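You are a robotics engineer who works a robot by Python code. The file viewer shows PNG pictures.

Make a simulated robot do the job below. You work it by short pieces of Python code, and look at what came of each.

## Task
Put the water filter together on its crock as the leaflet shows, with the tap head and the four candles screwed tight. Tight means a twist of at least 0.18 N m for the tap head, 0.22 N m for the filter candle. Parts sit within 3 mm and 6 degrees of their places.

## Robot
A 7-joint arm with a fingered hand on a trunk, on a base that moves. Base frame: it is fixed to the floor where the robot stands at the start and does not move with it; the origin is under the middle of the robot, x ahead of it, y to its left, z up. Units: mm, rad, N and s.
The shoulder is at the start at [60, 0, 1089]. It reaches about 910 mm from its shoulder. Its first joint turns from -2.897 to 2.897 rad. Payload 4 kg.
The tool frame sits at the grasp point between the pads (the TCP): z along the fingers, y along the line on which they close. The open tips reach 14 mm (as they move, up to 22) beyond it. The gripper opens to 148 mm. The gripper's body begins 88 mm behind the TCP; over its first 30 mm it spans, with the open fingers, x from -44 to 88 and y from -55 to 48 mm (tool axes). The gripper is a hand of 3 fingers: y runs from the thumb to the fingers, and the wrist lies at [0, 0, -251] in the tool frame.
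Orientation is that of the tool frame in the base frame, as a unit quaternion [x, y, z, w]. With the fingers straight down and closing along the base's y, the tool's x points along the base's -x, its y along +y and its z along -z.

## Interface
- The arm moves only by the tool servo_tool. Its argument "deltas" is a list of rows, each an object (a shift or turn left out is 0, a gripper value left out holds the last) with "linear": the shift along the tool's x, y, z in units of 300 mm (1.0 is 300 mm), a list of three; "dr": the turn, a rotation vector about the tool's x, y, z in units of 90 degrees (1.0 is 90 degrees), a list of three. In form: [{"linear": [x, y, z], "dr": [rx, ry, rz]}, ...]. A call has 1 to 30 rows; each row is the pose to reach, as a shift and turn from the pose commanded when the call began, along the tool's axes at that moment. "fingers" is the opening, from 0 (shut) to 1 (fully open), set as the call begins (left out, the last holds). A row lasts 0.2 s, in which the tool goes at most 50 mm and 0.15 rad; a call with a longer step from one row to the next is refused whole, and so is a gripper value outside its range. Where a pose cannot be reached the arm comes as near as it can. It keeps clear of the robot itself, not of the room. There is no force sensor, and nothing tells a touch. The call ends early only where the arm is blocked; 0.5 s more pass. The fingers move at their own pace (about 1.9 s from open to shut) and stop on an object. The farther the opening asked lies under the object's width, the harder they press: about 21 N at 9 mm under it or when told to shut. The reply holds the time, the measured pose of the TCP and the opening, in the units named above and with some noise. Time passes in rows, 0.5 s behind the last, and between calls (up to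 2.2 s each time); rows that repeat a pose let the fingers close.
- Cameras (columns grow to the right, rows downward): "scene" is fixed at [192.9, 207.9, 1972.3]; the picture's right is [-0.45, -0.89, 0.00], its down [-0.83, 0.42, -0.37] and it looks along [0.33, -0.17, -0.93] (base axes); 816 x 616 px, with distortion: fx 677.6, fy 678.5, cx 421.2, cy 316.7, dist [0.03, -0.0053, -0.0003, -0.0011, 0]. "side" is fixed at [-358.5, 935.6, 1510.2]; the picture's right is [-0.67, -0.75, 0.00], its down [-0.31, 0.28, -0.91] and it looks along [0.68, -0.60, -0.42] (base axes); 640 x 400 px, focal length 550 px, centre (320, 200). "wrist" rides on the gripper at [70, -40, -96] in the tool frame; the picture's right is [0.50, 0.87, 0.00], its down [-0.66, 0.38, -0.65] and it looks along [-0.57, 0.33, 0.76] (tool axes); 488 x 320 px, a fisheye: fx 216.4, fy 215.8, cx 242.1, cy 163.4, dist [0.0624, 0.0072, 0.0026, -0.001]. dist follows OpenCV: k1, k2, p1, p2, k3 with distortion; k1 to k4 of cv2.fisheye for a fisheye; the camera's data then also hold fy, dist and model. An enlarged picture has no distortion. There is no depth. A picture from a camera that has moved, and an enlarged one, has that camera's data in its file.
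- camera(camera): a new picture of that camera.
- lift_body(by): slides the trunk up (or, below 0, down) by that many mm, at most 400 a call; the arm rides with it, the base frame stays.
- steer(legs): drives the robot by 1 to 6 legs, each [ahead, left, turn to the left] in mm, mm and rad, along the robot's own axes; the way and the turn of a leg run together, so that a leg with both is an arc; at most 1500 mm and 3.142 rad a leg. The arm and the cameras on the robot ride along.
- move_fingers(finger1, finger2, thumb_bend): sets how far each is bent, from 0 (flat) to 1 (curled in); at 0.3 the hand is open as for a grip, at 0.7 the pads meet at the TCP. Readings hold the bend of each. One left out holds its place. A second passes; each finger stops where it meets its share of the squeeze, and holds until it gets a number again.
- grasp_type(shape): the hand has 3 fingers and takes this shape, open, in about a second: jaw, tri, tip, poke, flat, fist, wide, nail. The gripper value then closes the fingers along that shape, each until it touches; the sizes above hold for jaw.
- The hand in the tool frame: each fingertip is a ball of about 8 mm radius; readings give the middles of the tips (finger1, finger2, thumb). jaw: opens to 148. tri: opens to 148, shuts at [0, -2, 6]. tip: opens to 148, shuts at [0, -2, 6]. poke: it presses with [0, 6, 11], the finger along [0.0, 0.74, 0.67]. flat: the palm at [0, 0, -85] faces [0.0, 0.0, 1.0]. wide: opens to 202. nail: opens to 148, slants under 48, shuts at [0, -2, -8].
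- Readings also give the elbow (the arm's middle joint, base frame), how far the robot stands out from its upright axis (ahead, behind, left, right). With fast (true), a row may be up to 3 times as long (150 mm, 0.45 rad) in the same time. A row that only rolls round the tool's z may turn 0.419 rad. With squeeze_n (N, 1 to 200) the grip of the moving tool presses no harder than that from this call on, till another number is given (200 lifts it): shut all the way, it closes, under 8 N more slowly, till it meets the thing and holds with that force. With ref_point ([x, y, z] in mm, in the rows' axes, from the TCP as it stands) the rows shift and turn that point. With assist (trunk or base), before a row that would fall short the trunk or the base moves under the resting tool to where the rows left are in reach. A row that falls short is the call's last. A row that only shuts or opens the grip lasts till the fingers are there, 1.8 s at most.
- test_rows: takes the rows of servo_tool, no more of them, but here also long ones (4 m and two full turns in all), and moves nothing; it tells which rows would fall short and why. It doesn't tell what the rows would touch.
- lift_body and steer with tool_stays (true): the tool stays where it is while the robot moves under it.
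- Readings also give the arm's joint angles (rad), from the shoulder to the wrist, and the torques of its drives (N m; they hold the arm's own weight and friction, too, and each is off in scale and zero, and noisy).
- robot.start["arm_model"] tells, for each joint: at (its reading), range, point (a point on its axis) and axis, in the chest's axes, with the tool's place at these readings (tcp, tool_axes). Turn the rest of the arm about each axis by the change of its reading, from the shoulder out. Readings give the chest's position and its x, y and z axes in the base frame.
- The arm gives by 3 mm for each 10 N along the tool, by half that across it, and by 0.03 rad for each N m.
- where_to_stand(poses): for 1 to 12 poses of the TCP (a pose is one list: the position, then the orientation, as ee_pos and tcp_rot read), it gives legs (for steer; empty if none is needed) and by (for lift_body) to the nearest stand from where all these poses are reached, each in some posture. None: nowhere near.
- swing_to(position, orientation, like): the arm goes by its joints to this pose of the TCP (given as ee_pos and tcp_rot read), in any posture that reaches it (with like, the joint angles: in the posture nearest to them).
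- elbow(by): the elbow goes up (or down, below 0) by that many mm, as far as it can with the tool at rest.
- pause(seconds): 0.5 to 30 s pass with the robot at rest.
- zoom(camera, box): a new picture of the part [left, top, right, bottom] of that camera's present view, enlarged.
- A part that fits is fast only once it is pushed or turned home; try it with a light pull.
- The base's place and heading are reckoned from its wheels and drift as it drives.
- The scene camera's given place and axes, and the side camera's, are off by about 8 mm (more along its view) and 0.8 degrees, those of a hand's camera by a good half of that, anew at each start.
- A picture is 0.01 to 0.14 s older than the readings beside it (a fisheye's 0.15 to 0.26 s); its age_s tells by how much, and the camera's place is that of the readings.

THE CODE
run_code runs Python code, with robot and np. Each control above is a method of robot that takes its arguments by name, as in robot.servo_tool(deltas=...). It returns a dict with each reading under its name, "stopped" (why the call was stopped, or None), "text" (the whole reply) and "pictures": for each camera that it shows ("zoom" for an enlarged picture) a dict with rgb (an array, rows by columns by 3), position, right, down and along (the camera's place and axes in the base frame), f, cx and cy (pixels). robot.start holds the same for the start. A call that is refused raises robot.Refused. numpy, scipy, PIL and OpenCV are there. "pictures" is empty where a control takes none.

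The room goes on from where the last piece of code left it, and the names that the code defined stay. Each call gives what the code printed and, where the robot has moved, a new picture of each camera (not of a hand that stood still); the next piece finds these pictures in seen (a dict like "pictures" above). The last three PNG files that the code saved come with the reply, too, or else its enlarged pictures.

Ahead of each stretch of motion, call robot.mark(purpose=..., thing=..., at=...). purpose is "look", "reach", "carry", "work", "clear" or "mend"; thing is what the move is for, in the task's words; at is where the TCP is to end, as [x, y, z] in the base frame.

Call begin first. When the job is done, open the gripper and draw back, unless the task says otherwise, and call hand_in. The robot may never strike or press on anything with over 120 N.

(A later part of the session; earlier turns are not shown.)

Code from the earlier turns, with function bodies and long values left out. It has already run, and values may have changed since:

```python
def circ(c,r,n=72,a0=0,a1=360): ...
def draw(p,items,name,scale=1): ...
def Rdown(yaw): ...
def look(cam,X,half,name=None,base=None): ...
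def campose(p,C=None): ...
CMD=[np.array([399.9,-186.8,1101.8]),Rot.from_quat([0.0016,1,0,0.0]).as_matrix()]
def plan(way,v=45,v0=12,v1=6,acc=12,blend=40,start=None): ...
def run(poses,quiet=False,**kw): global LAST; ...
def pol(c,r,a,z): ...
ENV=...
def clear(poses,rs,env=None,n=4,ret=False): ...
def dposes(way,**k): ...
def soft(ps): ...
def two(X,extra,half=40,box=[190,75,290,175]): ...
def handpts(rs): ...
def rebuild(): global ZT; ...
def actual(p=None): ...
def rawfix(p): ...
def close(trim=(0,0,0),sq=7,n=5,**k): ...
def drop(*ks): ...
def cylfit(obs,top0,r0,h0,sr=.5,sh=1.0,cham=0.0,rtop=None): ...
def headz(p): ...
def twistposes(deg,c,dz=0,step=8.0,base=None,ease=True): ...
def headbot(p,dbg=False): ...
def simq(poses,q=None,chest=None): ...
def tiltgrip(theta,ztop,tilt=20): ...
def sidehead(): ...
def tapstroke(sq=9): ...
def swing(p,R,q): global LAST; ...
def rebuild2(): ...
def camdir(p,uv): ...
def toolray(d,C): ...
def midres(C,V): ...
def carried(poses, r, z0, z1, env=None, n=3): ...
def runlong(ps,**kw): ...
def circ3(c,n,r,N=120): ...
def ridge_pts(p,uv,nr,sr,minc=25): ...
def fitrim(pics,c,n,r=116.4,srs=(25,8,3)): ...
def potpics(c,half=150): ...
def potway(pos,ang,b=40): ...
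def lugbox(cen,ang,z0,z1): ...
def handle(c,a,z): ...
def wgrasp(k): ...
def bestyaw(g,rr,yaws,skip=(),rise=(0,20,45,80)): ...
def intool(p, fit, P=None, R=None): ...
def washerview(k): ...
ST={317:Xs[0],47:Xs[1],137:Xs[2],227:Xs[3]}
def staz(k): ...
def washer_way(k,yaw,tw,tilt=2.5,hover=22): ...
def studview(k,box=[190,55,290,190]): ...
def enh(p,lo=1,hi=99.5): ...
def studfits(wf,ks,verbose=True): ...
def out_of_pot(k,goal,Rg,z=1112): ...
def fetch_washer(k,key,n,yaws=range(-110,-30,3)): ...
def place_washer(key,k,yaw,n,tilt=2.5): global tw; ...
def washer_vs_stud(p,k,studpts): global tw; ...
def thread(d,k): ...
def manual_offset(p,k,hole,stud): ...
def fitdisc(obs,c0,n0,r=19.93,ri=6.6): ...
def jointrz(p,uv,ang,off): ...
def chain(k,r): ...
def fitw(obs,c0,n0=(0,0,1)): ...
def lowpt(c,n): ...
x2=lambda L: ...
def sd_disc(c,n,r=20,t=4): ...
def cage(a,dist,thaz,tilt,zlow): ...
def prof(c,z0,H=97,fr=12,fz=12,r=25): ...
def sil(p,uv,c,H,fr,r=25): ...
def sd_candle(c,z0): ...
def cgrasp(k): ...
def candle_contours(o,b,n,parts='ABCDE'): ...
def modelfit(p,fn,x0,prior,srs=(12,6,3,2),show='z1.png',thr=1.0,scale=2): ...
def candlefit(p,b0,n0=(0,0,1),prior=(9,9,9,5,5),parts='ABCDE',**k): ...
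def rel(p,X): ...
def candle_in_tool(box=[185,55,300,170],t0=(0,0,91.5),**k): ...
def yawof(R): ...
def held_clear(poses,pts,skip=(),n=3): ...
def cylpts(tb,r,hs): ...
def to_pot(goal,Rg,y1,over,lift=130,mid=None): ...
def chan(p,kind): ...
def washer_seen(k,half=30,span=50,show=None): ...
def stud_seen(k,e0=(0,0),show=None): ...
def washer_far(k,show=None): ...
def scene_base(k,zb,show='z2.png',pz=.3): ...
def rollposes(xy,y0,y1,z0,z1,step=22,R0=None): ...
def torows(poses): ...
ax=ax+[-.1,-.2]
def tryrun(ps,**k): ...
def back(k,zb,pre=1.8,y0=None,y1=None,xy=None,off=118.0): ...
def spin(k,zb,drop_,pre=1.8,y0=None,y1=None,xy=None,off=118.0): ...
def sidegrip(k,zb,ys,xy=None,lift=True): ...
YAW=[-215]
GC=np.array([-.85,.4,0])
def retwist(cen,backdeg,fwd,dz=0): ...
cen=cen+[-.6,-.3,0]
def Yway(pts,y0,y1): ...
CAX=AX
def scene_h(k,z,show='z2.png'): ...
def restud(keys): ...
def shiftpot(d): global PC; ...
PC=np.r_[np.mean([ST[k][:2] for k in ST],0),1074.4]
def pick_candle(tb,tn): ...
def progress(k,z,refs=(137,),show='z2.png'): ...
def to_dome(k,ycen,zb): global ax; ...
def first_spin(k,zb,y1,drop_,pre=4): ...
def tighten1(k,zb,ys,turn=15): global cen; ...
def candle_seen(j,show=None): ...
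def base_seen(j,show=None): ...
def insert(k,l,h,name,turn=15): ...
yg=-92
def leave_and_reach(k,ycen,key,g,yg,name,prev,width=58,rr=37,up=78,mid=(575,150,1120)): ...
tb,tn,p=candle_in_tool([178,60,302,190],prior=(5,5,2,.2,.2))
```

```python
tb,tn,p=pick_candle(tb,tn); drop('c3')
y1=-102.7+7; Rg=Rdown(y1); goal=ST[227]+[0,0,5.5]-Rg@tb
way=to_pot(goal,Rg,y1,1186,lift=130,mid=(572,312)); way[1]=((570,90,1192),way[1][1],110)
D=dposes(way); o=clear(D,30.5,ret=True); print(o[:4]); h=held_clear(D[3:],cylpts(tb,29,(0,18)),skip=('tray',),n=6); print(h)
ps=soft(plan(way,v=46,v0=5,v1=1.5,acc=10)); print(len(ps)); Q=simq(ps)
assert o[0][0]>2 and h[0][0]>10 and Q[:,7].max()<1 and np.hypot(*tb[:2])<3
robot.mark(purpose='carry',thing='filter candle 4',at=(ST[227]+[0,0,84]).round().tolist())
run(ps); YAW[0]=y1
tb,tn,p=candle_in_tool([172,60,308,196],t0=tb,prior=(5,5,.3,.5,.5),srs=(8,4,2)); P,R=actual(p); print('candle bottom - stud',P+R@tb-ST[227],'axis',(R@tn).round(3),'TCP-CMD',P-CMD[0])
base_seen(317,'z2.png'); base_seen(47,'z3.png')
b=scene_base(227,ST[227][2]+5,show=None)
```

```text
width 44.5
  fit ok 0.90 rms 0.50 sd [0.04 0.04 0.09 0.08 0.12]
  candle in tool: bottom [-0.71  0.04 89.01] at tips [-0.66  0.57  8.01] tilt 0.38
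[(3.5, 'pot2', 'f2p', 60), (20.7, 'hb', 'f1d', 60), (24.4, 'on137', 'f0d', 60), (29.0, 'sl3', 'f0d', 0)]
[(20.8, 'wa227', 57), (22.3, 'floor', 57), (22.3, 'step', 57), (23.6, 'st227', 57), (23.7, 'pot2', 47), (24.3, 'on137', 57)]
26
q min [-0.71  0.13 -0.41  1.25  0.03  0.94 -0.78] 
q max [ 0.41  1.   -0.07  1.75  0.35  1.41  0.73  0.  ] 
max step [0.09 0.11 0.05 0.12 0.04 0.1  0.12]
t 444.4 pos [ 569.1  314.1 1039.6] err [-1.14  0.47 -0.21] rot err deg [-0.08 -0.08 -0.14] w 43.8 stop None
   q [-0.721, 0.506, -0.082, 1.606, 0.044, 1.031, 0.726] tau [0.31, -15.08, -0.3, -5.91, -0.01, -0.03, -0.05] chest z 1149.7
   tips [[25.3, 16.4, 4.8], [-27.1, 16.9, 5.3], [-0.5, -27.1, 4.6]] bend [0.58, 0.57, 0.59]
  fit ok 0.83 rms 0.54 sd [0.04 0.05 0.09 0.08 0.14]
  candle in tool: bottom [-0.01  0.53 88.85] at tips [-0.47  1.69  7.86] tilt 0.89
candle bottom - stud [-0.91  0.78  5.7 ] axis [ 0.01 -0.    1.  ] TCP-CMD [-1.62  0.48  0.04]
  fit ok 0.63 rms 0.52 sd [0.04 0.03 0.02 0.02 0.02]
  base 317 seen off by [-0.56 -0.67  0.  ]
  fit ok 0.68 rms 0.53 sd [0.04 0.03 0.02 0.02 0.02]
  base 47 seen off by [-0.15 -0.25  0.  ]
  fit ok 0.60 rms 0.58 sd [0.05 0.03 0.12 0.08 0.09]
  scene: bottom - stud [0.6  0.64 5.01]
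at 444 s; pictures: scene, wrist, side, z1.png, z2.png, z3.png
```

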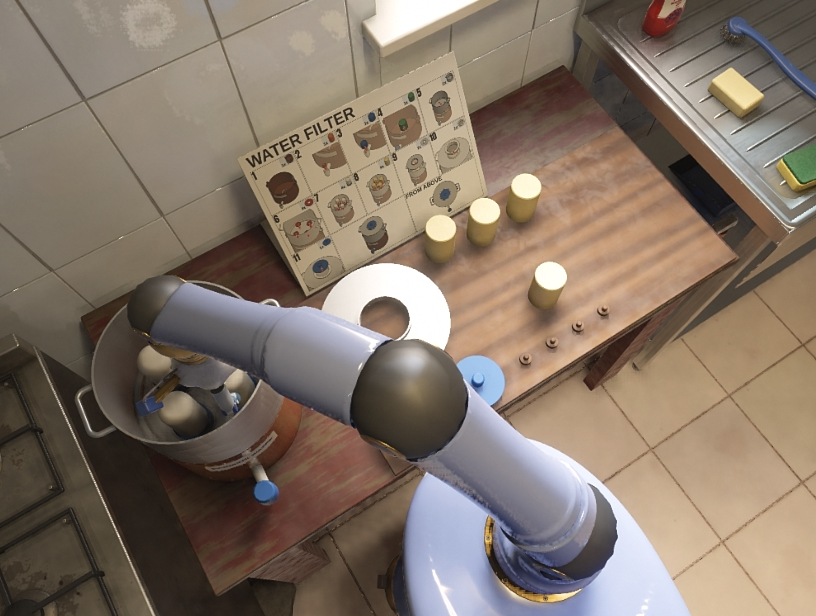

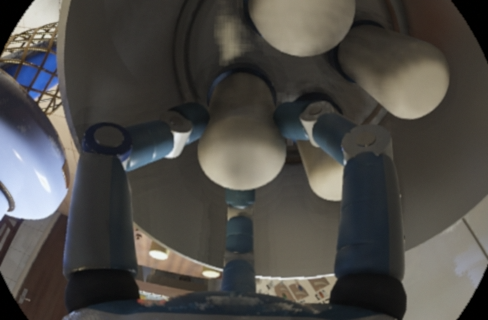

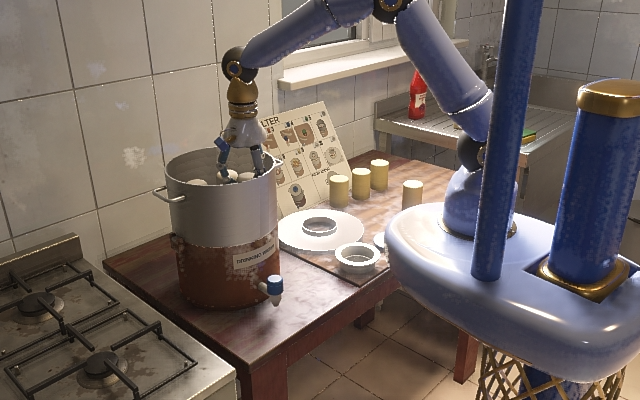

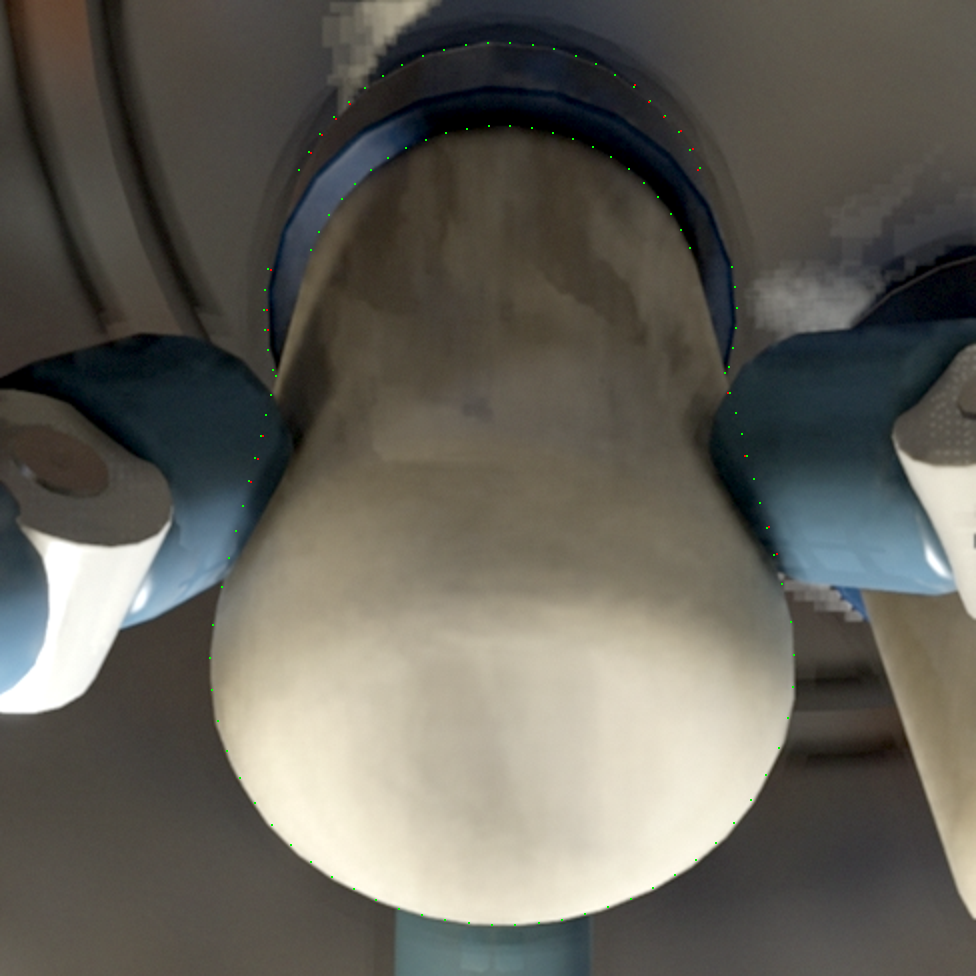

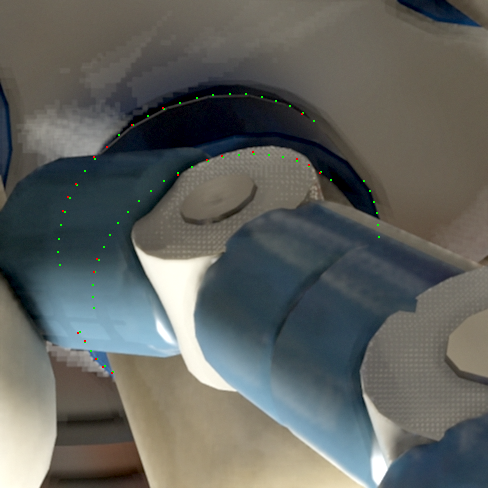

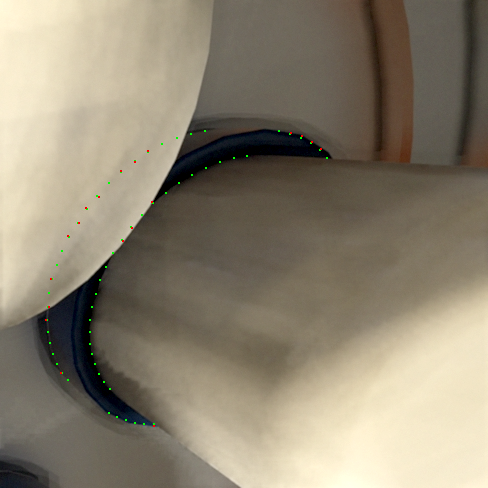

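```python
tb,tn=insert(227,[.2,-1.0],5.5,'filter candle 4')
CAX[227]=ST[227][:2].copy(); z0=scene_h(227,938)
```

```text
t 447.1 pos [ 570.1  313.5 1028.3] err [-0.49  0.57  1.89] rot err deg [0.09 0.07 0.18] w 43.1 stop None
   q [-0.752, 0.524, -0.131, 1.623, 0.082, 1.002, 0.948] tau [1.54, -12.15, -2.14, -4.9, -0.71, -0.84, 0.0] chest z 1147.9
   tips [[23.6, 13.0, 5.5], [-24.7, 16.4, 5.5], [-0.5, -27.1, 4.6]] bend [0.59, 0.59, 0.59]
  fit ok 0.90 rms 0.57 sd [0.05 0.04 0.09 0.07 0.12]
  candle in tool: bottom [ 0.03  0.58 88.6 ] at tips [-0.08  0.7   7.6 ] tilt 0.11
candle bottom - stud [-1.25  2.03 -6.4 ] axis [ 0. -0.  1.] TCP-CMD [-2.02  2.    1.09]
  fit ok 0.65 rms 0.59 sd [0.   0.   0.07]
  scene: bottom at z 937.07
at 447 s; pictures: scene, wrist, side, z1.png, z2.png
```

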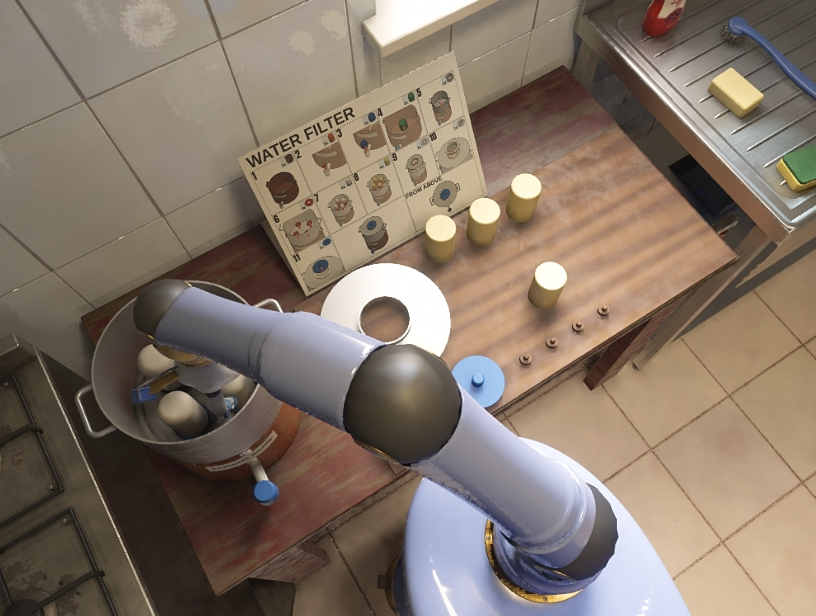

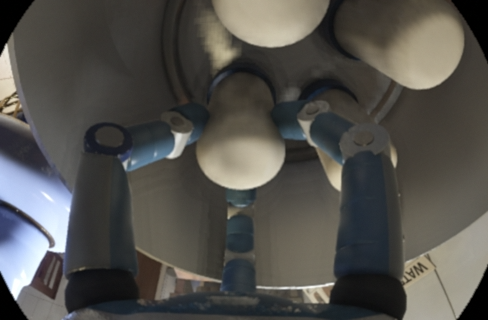

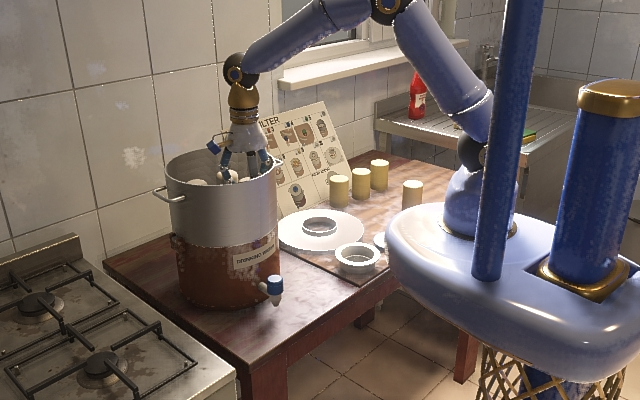

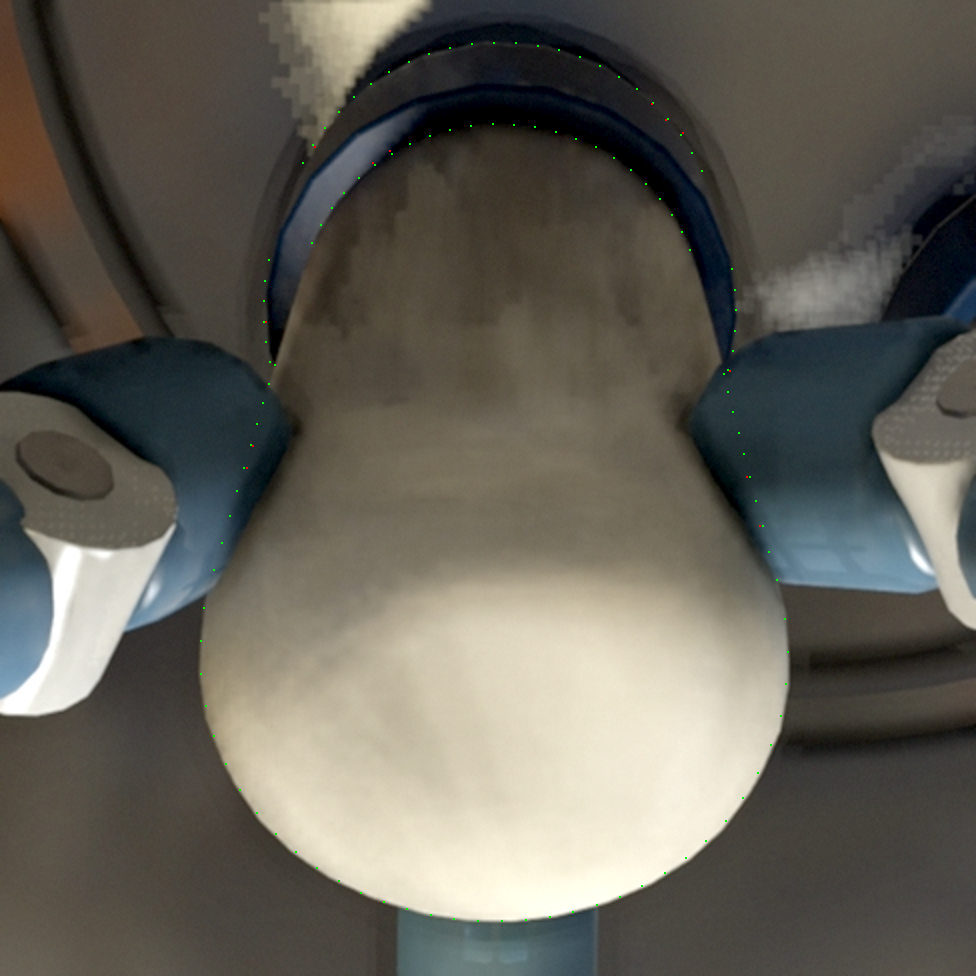

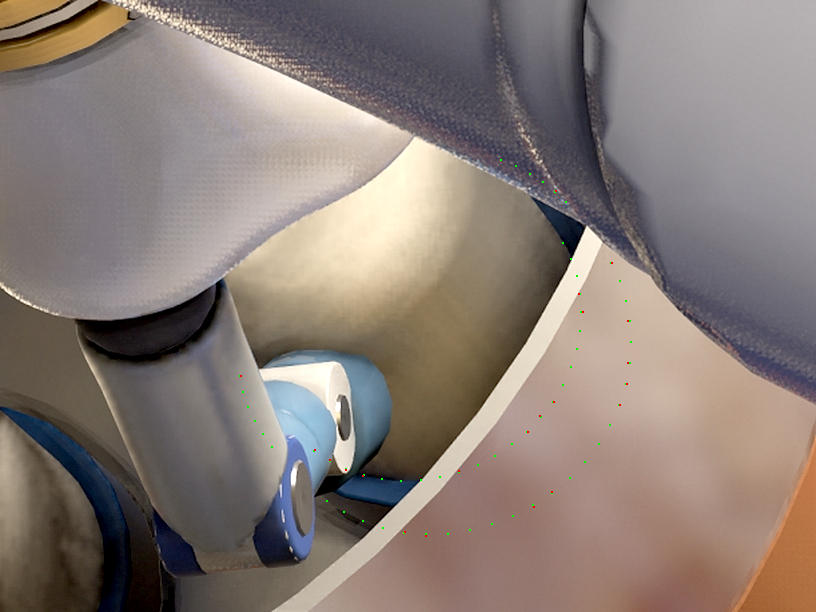

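```python
to_dome(227,-102.7,938.3)
t1,t2,p=candle_in_tool([180,40,300,165],t0=(0,0,121),prior=(5,5,1,.15,.15),srs=(12,6,3,2))
print('axis in CMD frame',(CMD[0]+CMD[1]@(t1+t2*95))[:2],ax)
def side_top(k,z,show='z2.png'):
    q=look('side',np.r_[ST[k][:2],z+92],32); o,_=campose(q)
    def fn(v):
        L=candle_contours(o,v,np.array([0,0,1.]),'E'); return L
    x=modelfit(q,fn,[*ST[k][:2],z],(.3,.3,20),srs=(20,10,5,3),show=show,scale=1); print('  side: bottom at z %.2f'%x[2],(x-ST[k])[:2].round(2)); return x[2]
z0=side_top(227,938)
```

```text
axis - stud [0.97 0.15]
  fit ok 0.92 rms 0.38 sd [0.04 0.03 0.08 0.06 0.08]
  candle in tool: bottom [  0.96  -1.88 120.66] at tips [ 0.94 -1.71 39.67] tilt 0.12
axis in CMD frame [569.36 314.3 ] [570.79 313.01]
  fit ok 0.67 rms 0.42 sd [0.14 0.11 0.07]
  side: bottom at z 938.03 [0.05 0.38]
at 449 s; pictures: scene, wrist, side, z1.png, z2.png
```

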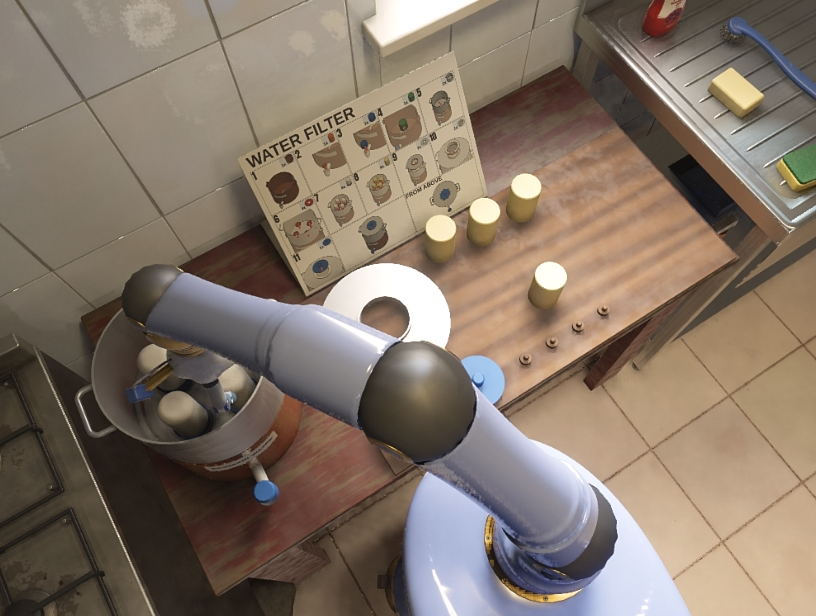

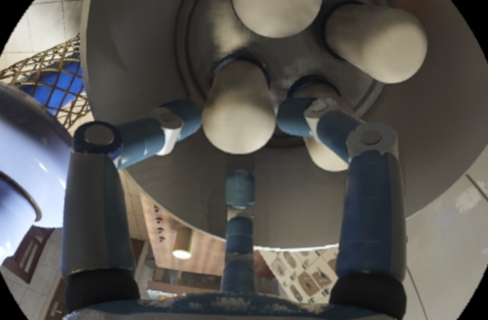

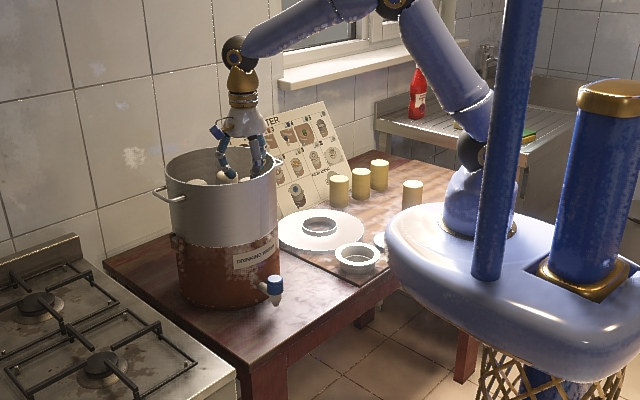

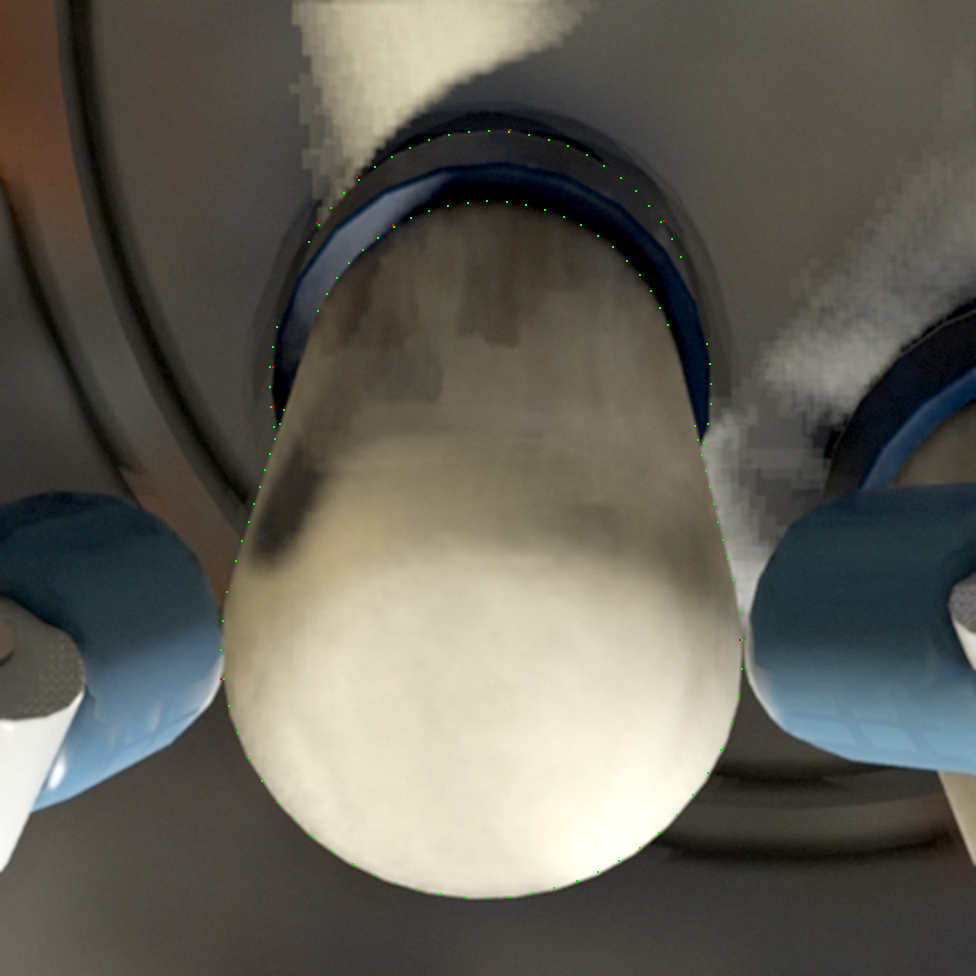

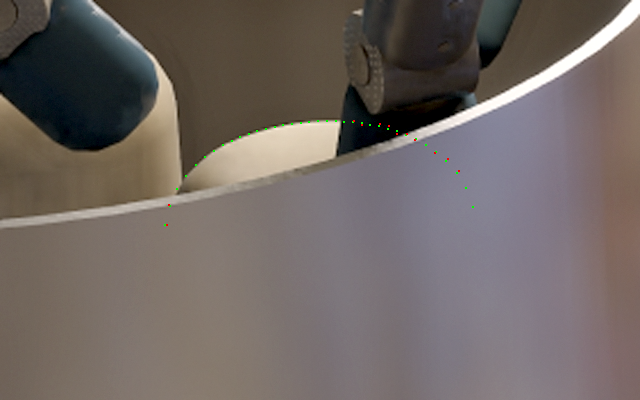

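```python
ax=np.array([569.7,313.8])
Y0,Y1=128,-228
Q=simq(rollposes(ax,-102.7,Y1,1053,1052)); Q2=simq(rollposes(ax,Y1,Y0,1053,1052),q=Q[-1,:7]); print(Q[-1,6],Q2[-1,6]); assert abs(Q[-1,6])<2.88 and abs(Q2[-1,6])<2.88
first_spin(227,938.6,Y1,.6)
zz=937.3
for i in range(2):
    r=back(227,zz,pre=4,off=119); print(r['joint torques'],np.array(r['ee_pos'])-CMD[0]); CAX[227]=ST[227][:2].copy(); scene_h(227,zz-.7,show='z%d.png'%(i+1))
    r=spin(227,zz,1.7,pre=4,off=119); zz-=1.7
YAW[0]=Y1
```

```text
q min [-1.06  0.49 -0.57  1.59  0.08  1.07  1.  ] 
q max [-0.76  0.55 -0.14  1.59  0.32  1.1   2.82  0.  ] 
max step [0.06 0.02 0.08 0.   0.05 0.01 0.33]
q min [-1.04  0.49 -0.53  1.59 -0.43  1.06 -2.82] 
q max [-0.14  0.6   0.74  1.59  0.3   1.13  2.66  0.  ] 
max step [0.06 0.02 0.08 0.   0.05 0.01 0.33]
2.821875703427126 -2.8225690772945304
t 451.7 err [ 0.2 -0.3  4.2] tau [-0.99, -8.39, -0.44, -2.47, 0.18, 0.38, 0.07] q7 2.815 tips [[13.0, 7.3, 4.9], [-11.8, 7.6, 4.4], [-0.7, -18.0, 5.9]]
[-1.15, -10.32, 2.62, -3.99, 0.33, -0.32, 0.03] [-0.8 -1.5  3.5]
  fit ok 0.63 rms 0.61 sd [0.  0.  0.1]
  scene: bottom at z 937.32
t 460.1 err [-2.  -1.9  3.3] tau [0.5, -10.15, -1.05, -4.52, 0.3, -0.98, 0.05] q7 2.808 tips [[15.3, 9.2, 6.7], [-13.9, 8.0, 5.8], [0.3, -17.0, 6.0]]
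[-0.1, -9.76, 1.87, -3.16, 0.11, -0.37, -0.06] [-0.1 -1.9  3.7]
  fit ok 0.65 rms 0.52 sd [0.   0.   0.08]
  scene: bottom at z 934.72
t 468.5 err [-1.7 -2.7  4.7] tau [-0.21, -8.39, -0.66, -4.07, 0.45, -0.86, 0.01] q7 2.791 tips [[14.0, 7.6, 5.3], [-15.1, 7.5, 5.8], [0.3, -17.0, 6.0]]
at 469 s; pictures: scene, wrist, side, z1.png, z2.png
```

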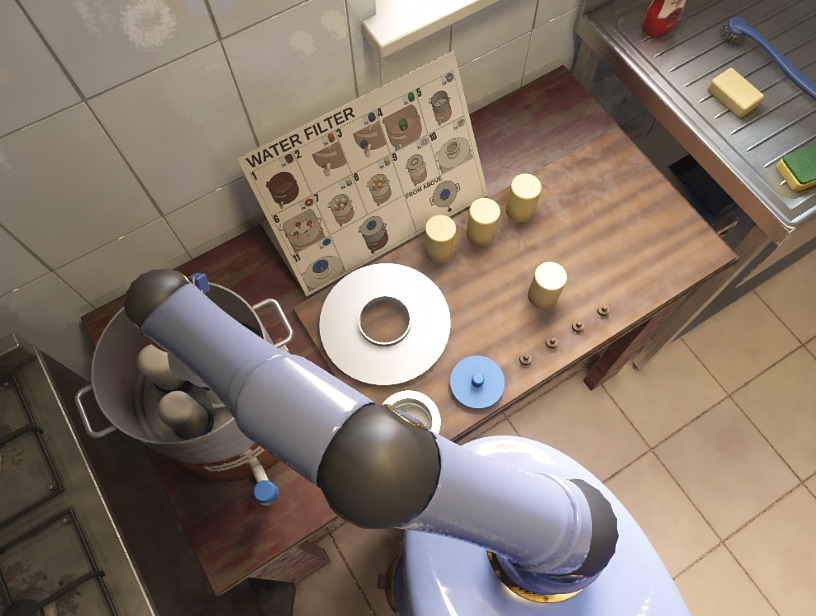

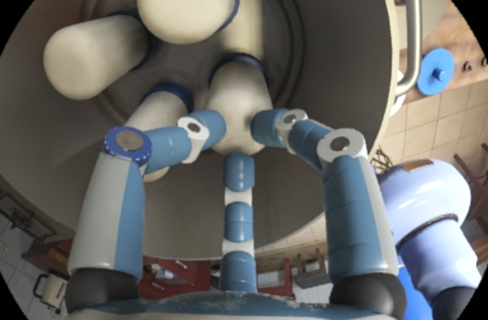

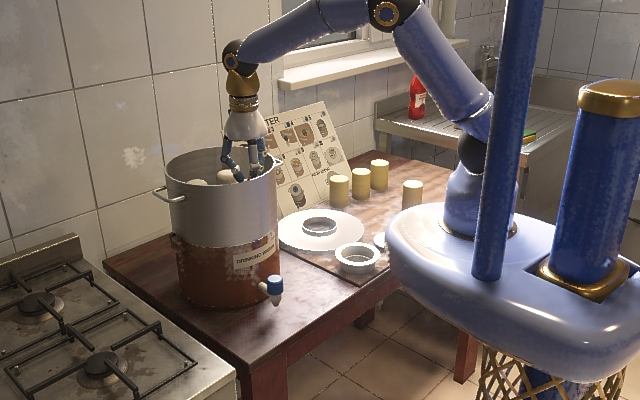

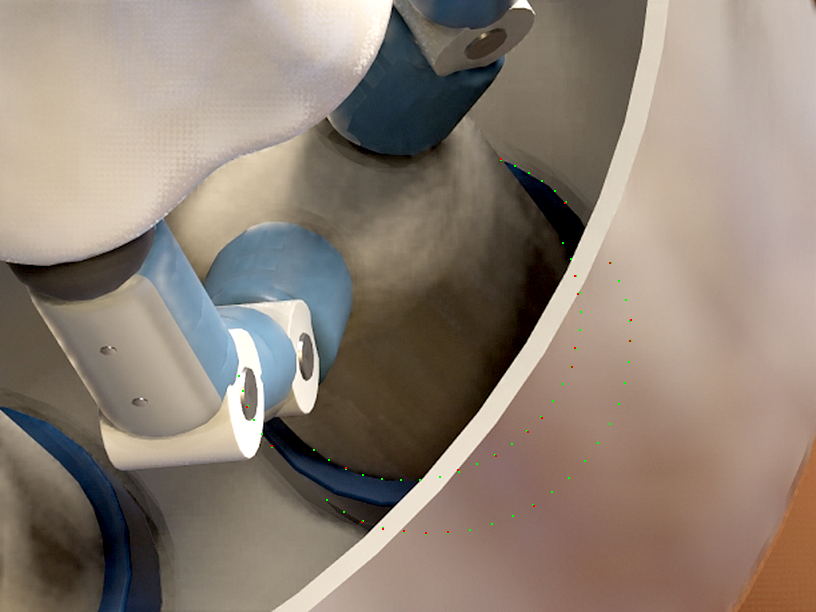

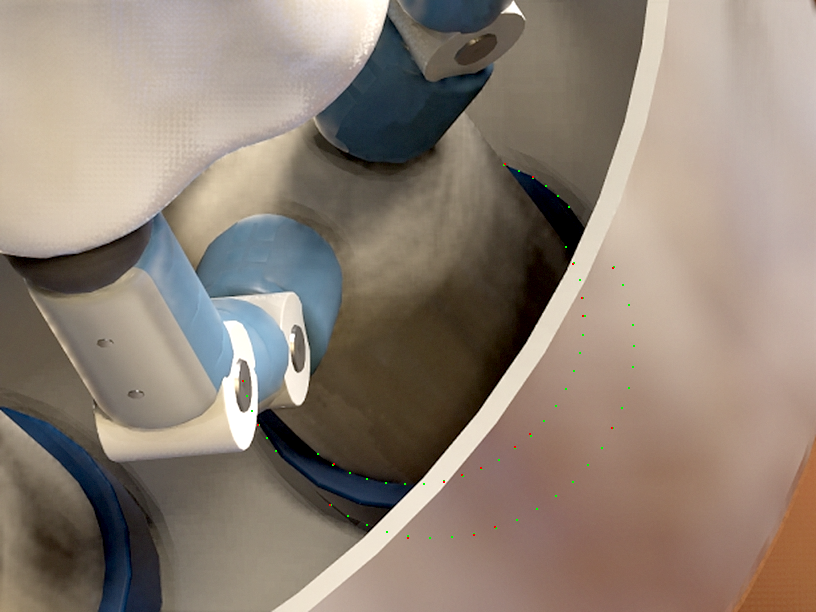

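```python
r=back(227,zz,pre=4,off=119); z3=scene_h(227,933,show='z1.png')
r=spin(227,zz,1.4,pre=4,off=119,y1=-216.7); YAW[0]=-216.7
z4=side_top(227,932.3)
```

```text
fit ok 0.75 rms 0.64 sd [0.   0.   0.09]
  scene: bottom at z 933.89
t 476.4 err [-1.1 -3.1  4. ] tau [-1.48, -9.8, -0.26, -4.71, 0.9, -0.64, -0.04] q7 2.604 tips [[14.8, 8.0, 5.9], [-14.0, 9.0, 5.8], [0.3, -17.0, 6.0]]
  fit ok 0.47 rms 0.42 sd [0.12 0.09 0.07]
  side: bottom at z 932.56 [-0.01 -1.72]
at 476 s; pictures: scene, wrist, side, z1.png, z2.png
```

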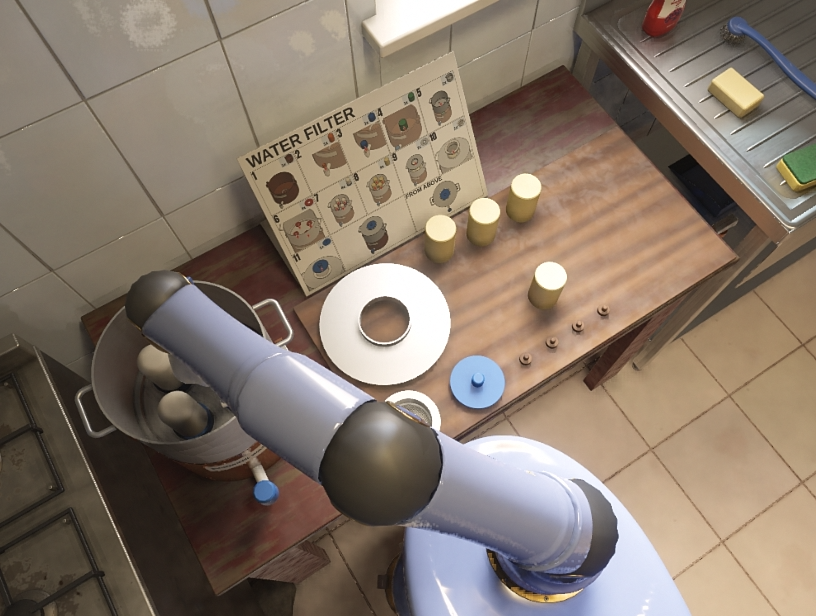

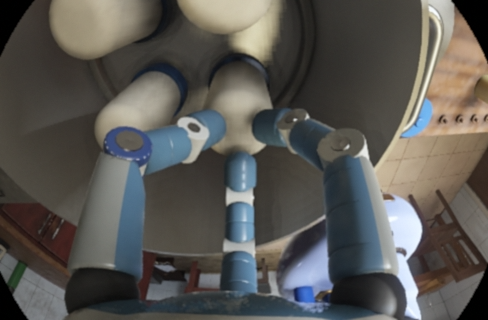

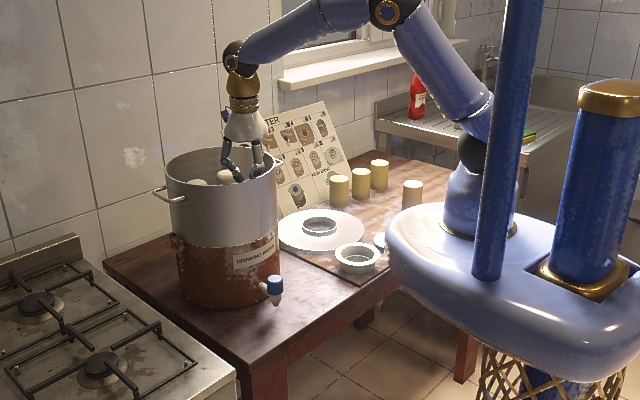

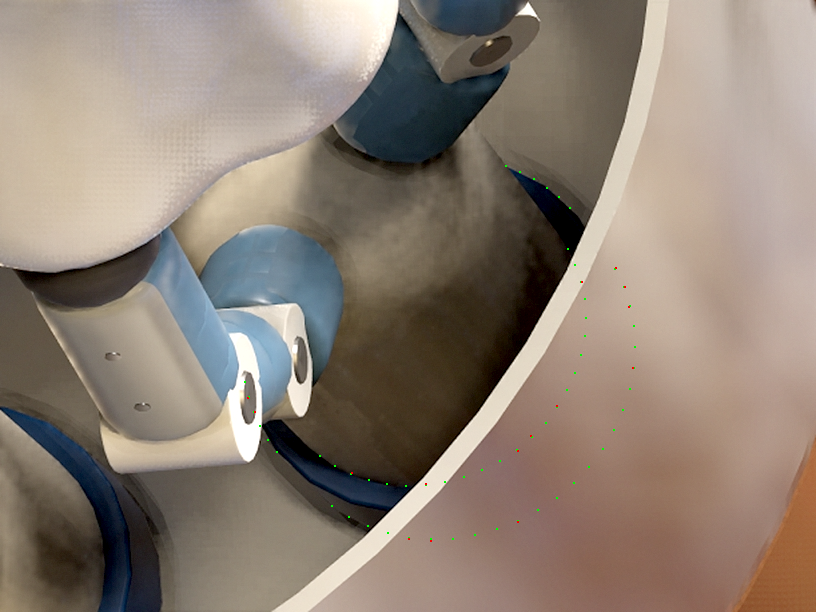

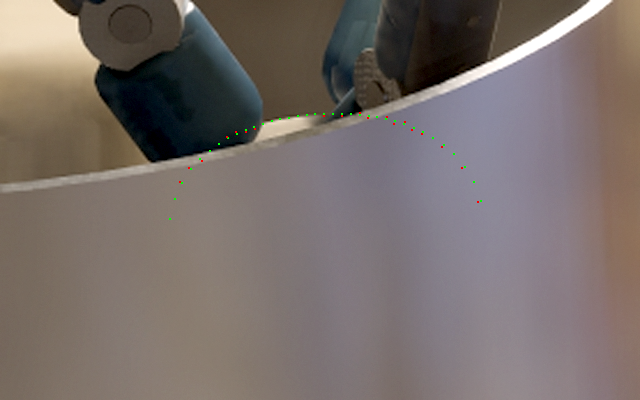

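```python
ax=np.array([569.6,313.2])
r=back(227,932.6,pre=4,off=119,y0=-216.7,y1=45); z4=scene_h(227,932.5,show='z3.png')
r=spin(227,932.6,.5,pre=4,off=119,y0=45,y1=-96.7); YAW[0]=-96.7
z5=scene_h(227,932.3,show='z2.png')
ax=np.array([569.6,313.9]); r=tighten1(227,932,-96.7)
```

```text
fit ok 0.58 rms 0.51 sd [0.   0.   0.08]
  scene: bottom at z 932.48
t 481.9 err [ 1.6 -0.8  3.2] tau [-0.33, -9.58, 0.49, -2.23, 0.41, 0.78, 0.05] q7 0.693 tips [[15.0, 7.1, 5.6], [-17.0, 7.3, 5.9], [0.1, -18.8, 5.1]]
  fit ok 0.67 rms 0.57 sd [0.   0.   0.08]
  scene: bottom at z 931.52
[(1.0, 'pot2', 'f2p', 0), (17.0, 'hb', 'f1m', 0)]
  fit ok 0.87 rms 0.51 sd [0.04 0.04 0.08 0.07 0.1 ]
  candle in tool: bottom [ 0.3   0.47 90.61] at tips [-0.06  0.37  9.61] tilt 0.27
t 486.4 pos [ 569.6  312.  1023.6] err [-0.29 -2.54 -0.2 ] rot err deg [-0.13  0.19  0.35] w 44.1 stop None
   q [-0.819, 0.536, -0.218, 1.621, 0.131, 1.002, 0.929] tau [-0.23, -13.7, -0.2, -6.52, 0.4, -0.63, 0.22] chest z 1147.3
   tips [[25.9, 14.3, 4.4], [-27.0, 16.5, 6.4], [-0.2, -29.1, 6.4]] bend [0.59, 0.58, 0.58]
at 486 s; pictures: scene, wrist, side, z3.png, z2.png, z1.png
```

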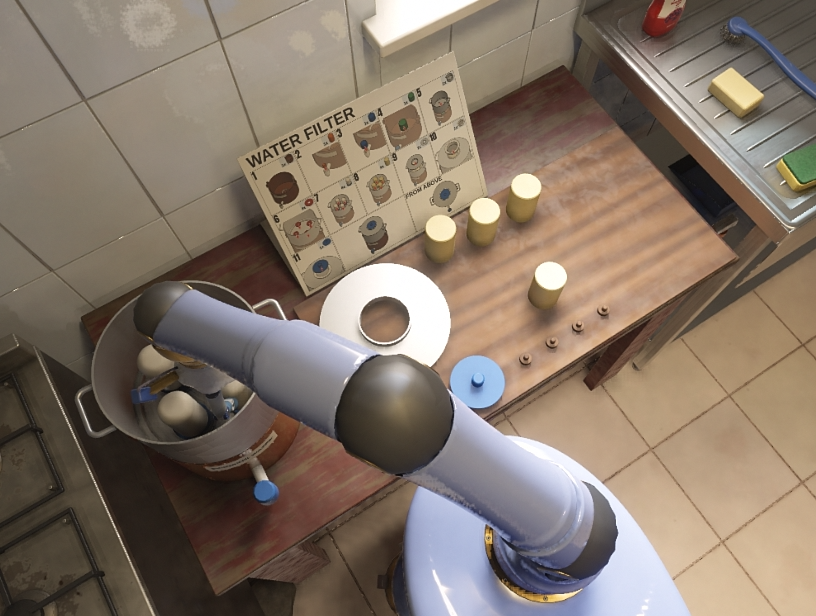

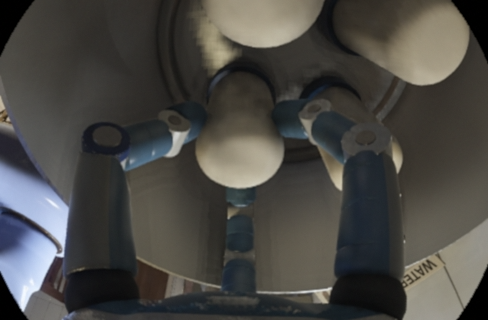

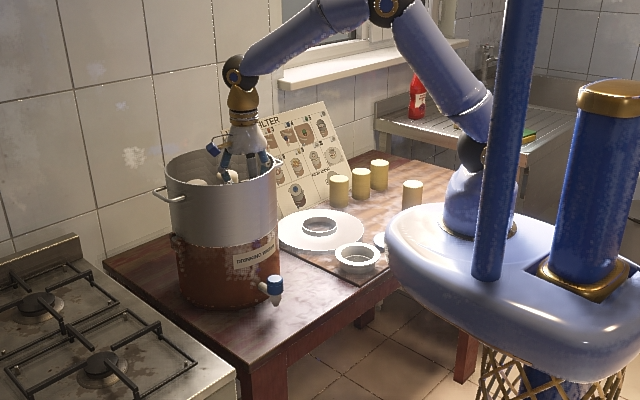

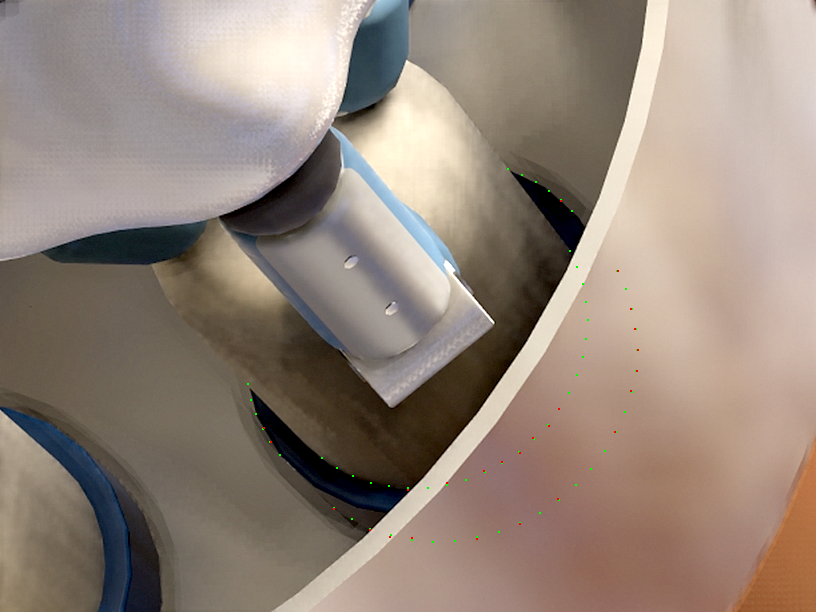

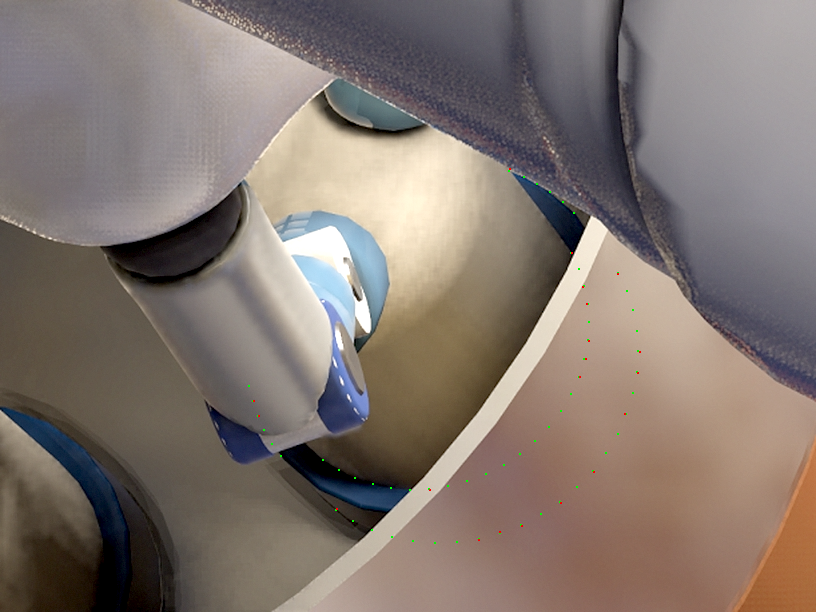

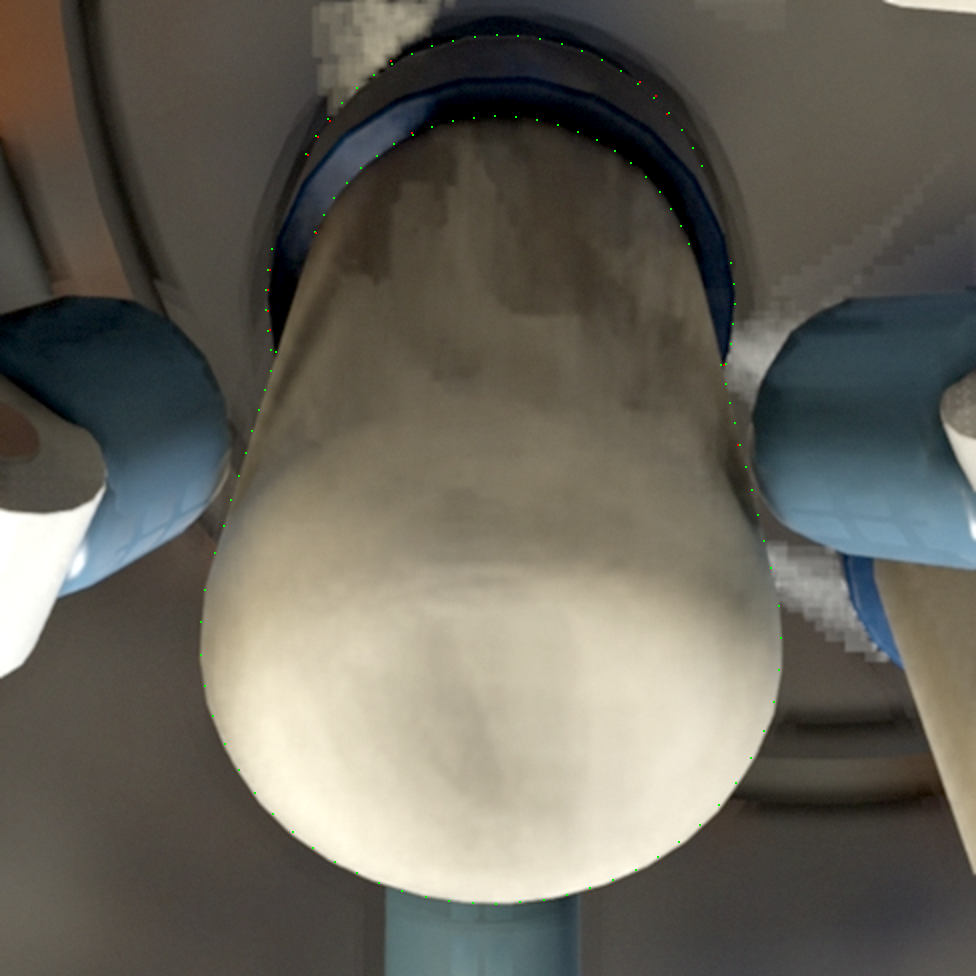

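```python
r=retwist(cen,16,15.5,dz=0); print(YAW)
```

```text
t 489.8 pos [ 570.2  312.3 1022.7] err [ 0.32 -2.24 -1.1 ] rot err deg [0.03 0.16 0.68] w 42.6 stop None
   q [-0.81, 0.532, -0.208, 1.628, 0.127, 0.995, 0.915] tau [0.78, -15.47, -1.48, -7.05, 0.02, -0.92, 0.31] chest z 1147.3
   tips [[27.6, 9.3, 4.8], [-22.3, 16.5, 6.2], [-0.5, -27.2, 4.9]] bend [0.6, 0.6, 0.59]
[-111.2]
at 490 s; pictures: scene, wrist, side
```

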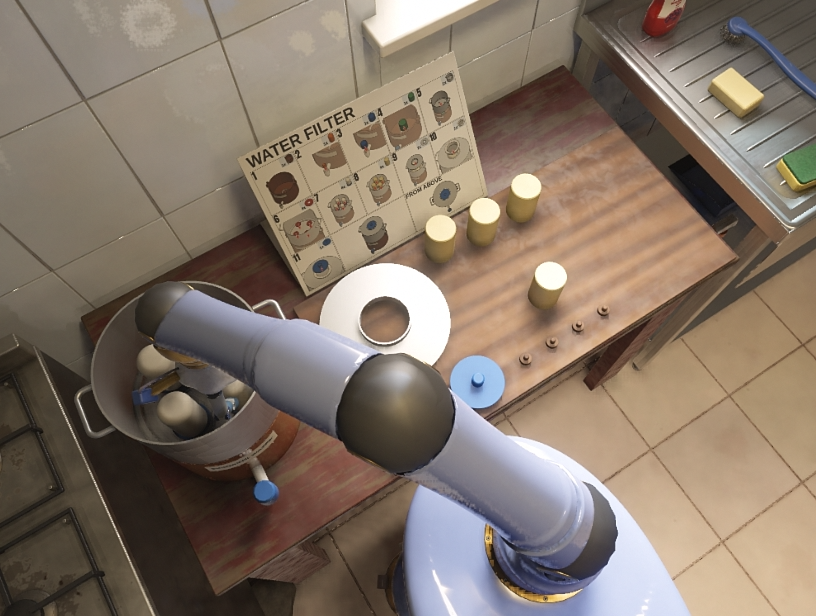

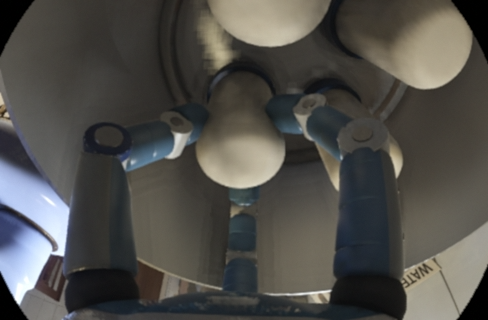

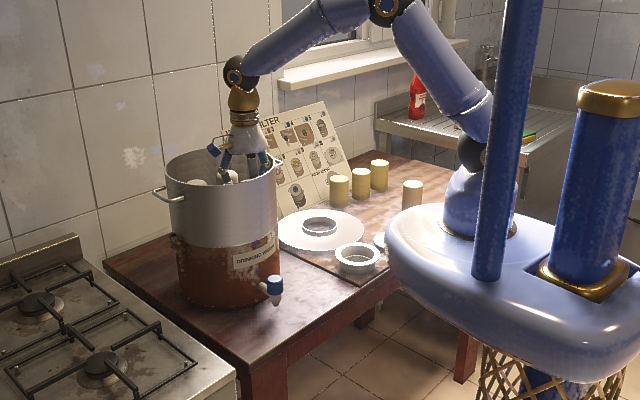

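```python
r=retwist(cen,15.5,15,dz=0); print(YAW)
```

```text
t 493.4 pos [ 569.7  314.8 1021.9] err [-0.17  0.26 -1.9 ] rot err deg [ 0.07 -0.09  0.59] w 44.7 stop None
   q [-0.808, 0.532, -0.202, 1.628, 0.12, 0.99, 0.916] tau [1.03, -15.55, -1.47, -7.22, 0.13, -0.67, 0.23] chest z 1147.2
   tips [[25.6, 11.2, 5.5], [-22.8, 16.4, 4.3], [-0.6, -28.5, 5.3]] bend [0.6, 0.6, 0.58]
[-110.7]
at 493 s; pictures: scene, wrist, side
```

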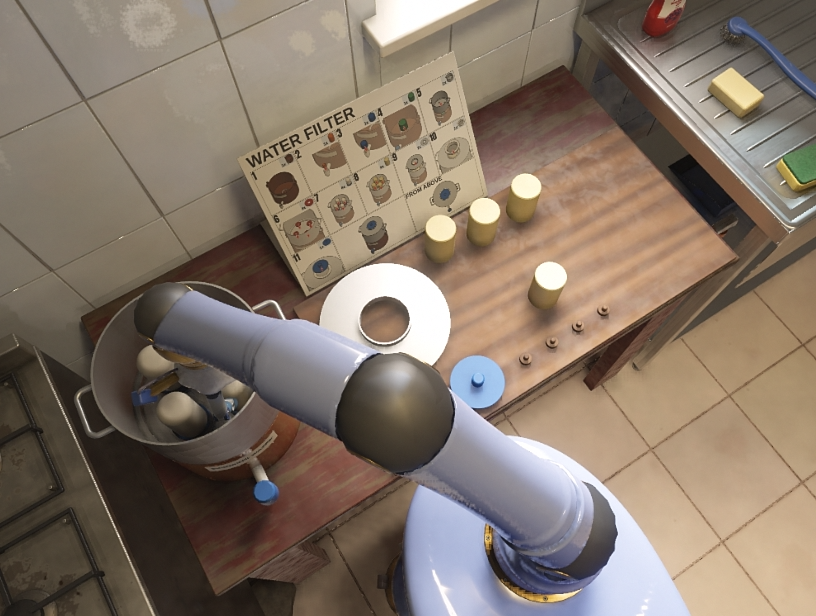

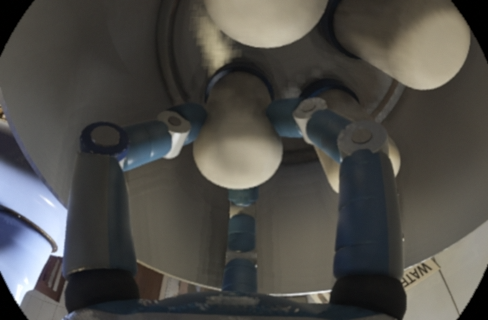

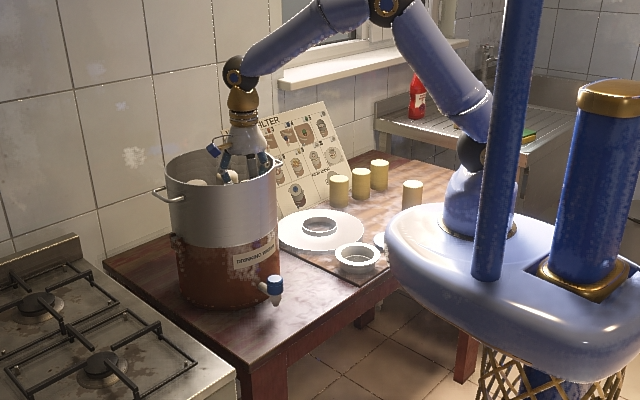

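```python
a=look('scene',PC-[0,0,70],150,'z1.png'); draw(a,[circ(PC,114.8,180),circ(PC,118,180),circ(np.r_[ST[137][:2],1018],25,60),circ(np.r_[ST[47][:2],1018],25,60),circ(np.r_[440.5,348.5,860],15,30)],'z1.png',1)
b=look('side',PC-[0,0,120],170); draw(b,[circ(PC,118,180),circ(PC-[0,0,139.8],118,180),circ(np.r_[440.5,348.5,860],15,30)],'z2.png',2)
```

```text
at 494 s; pictures: z1.png, z2.png
```

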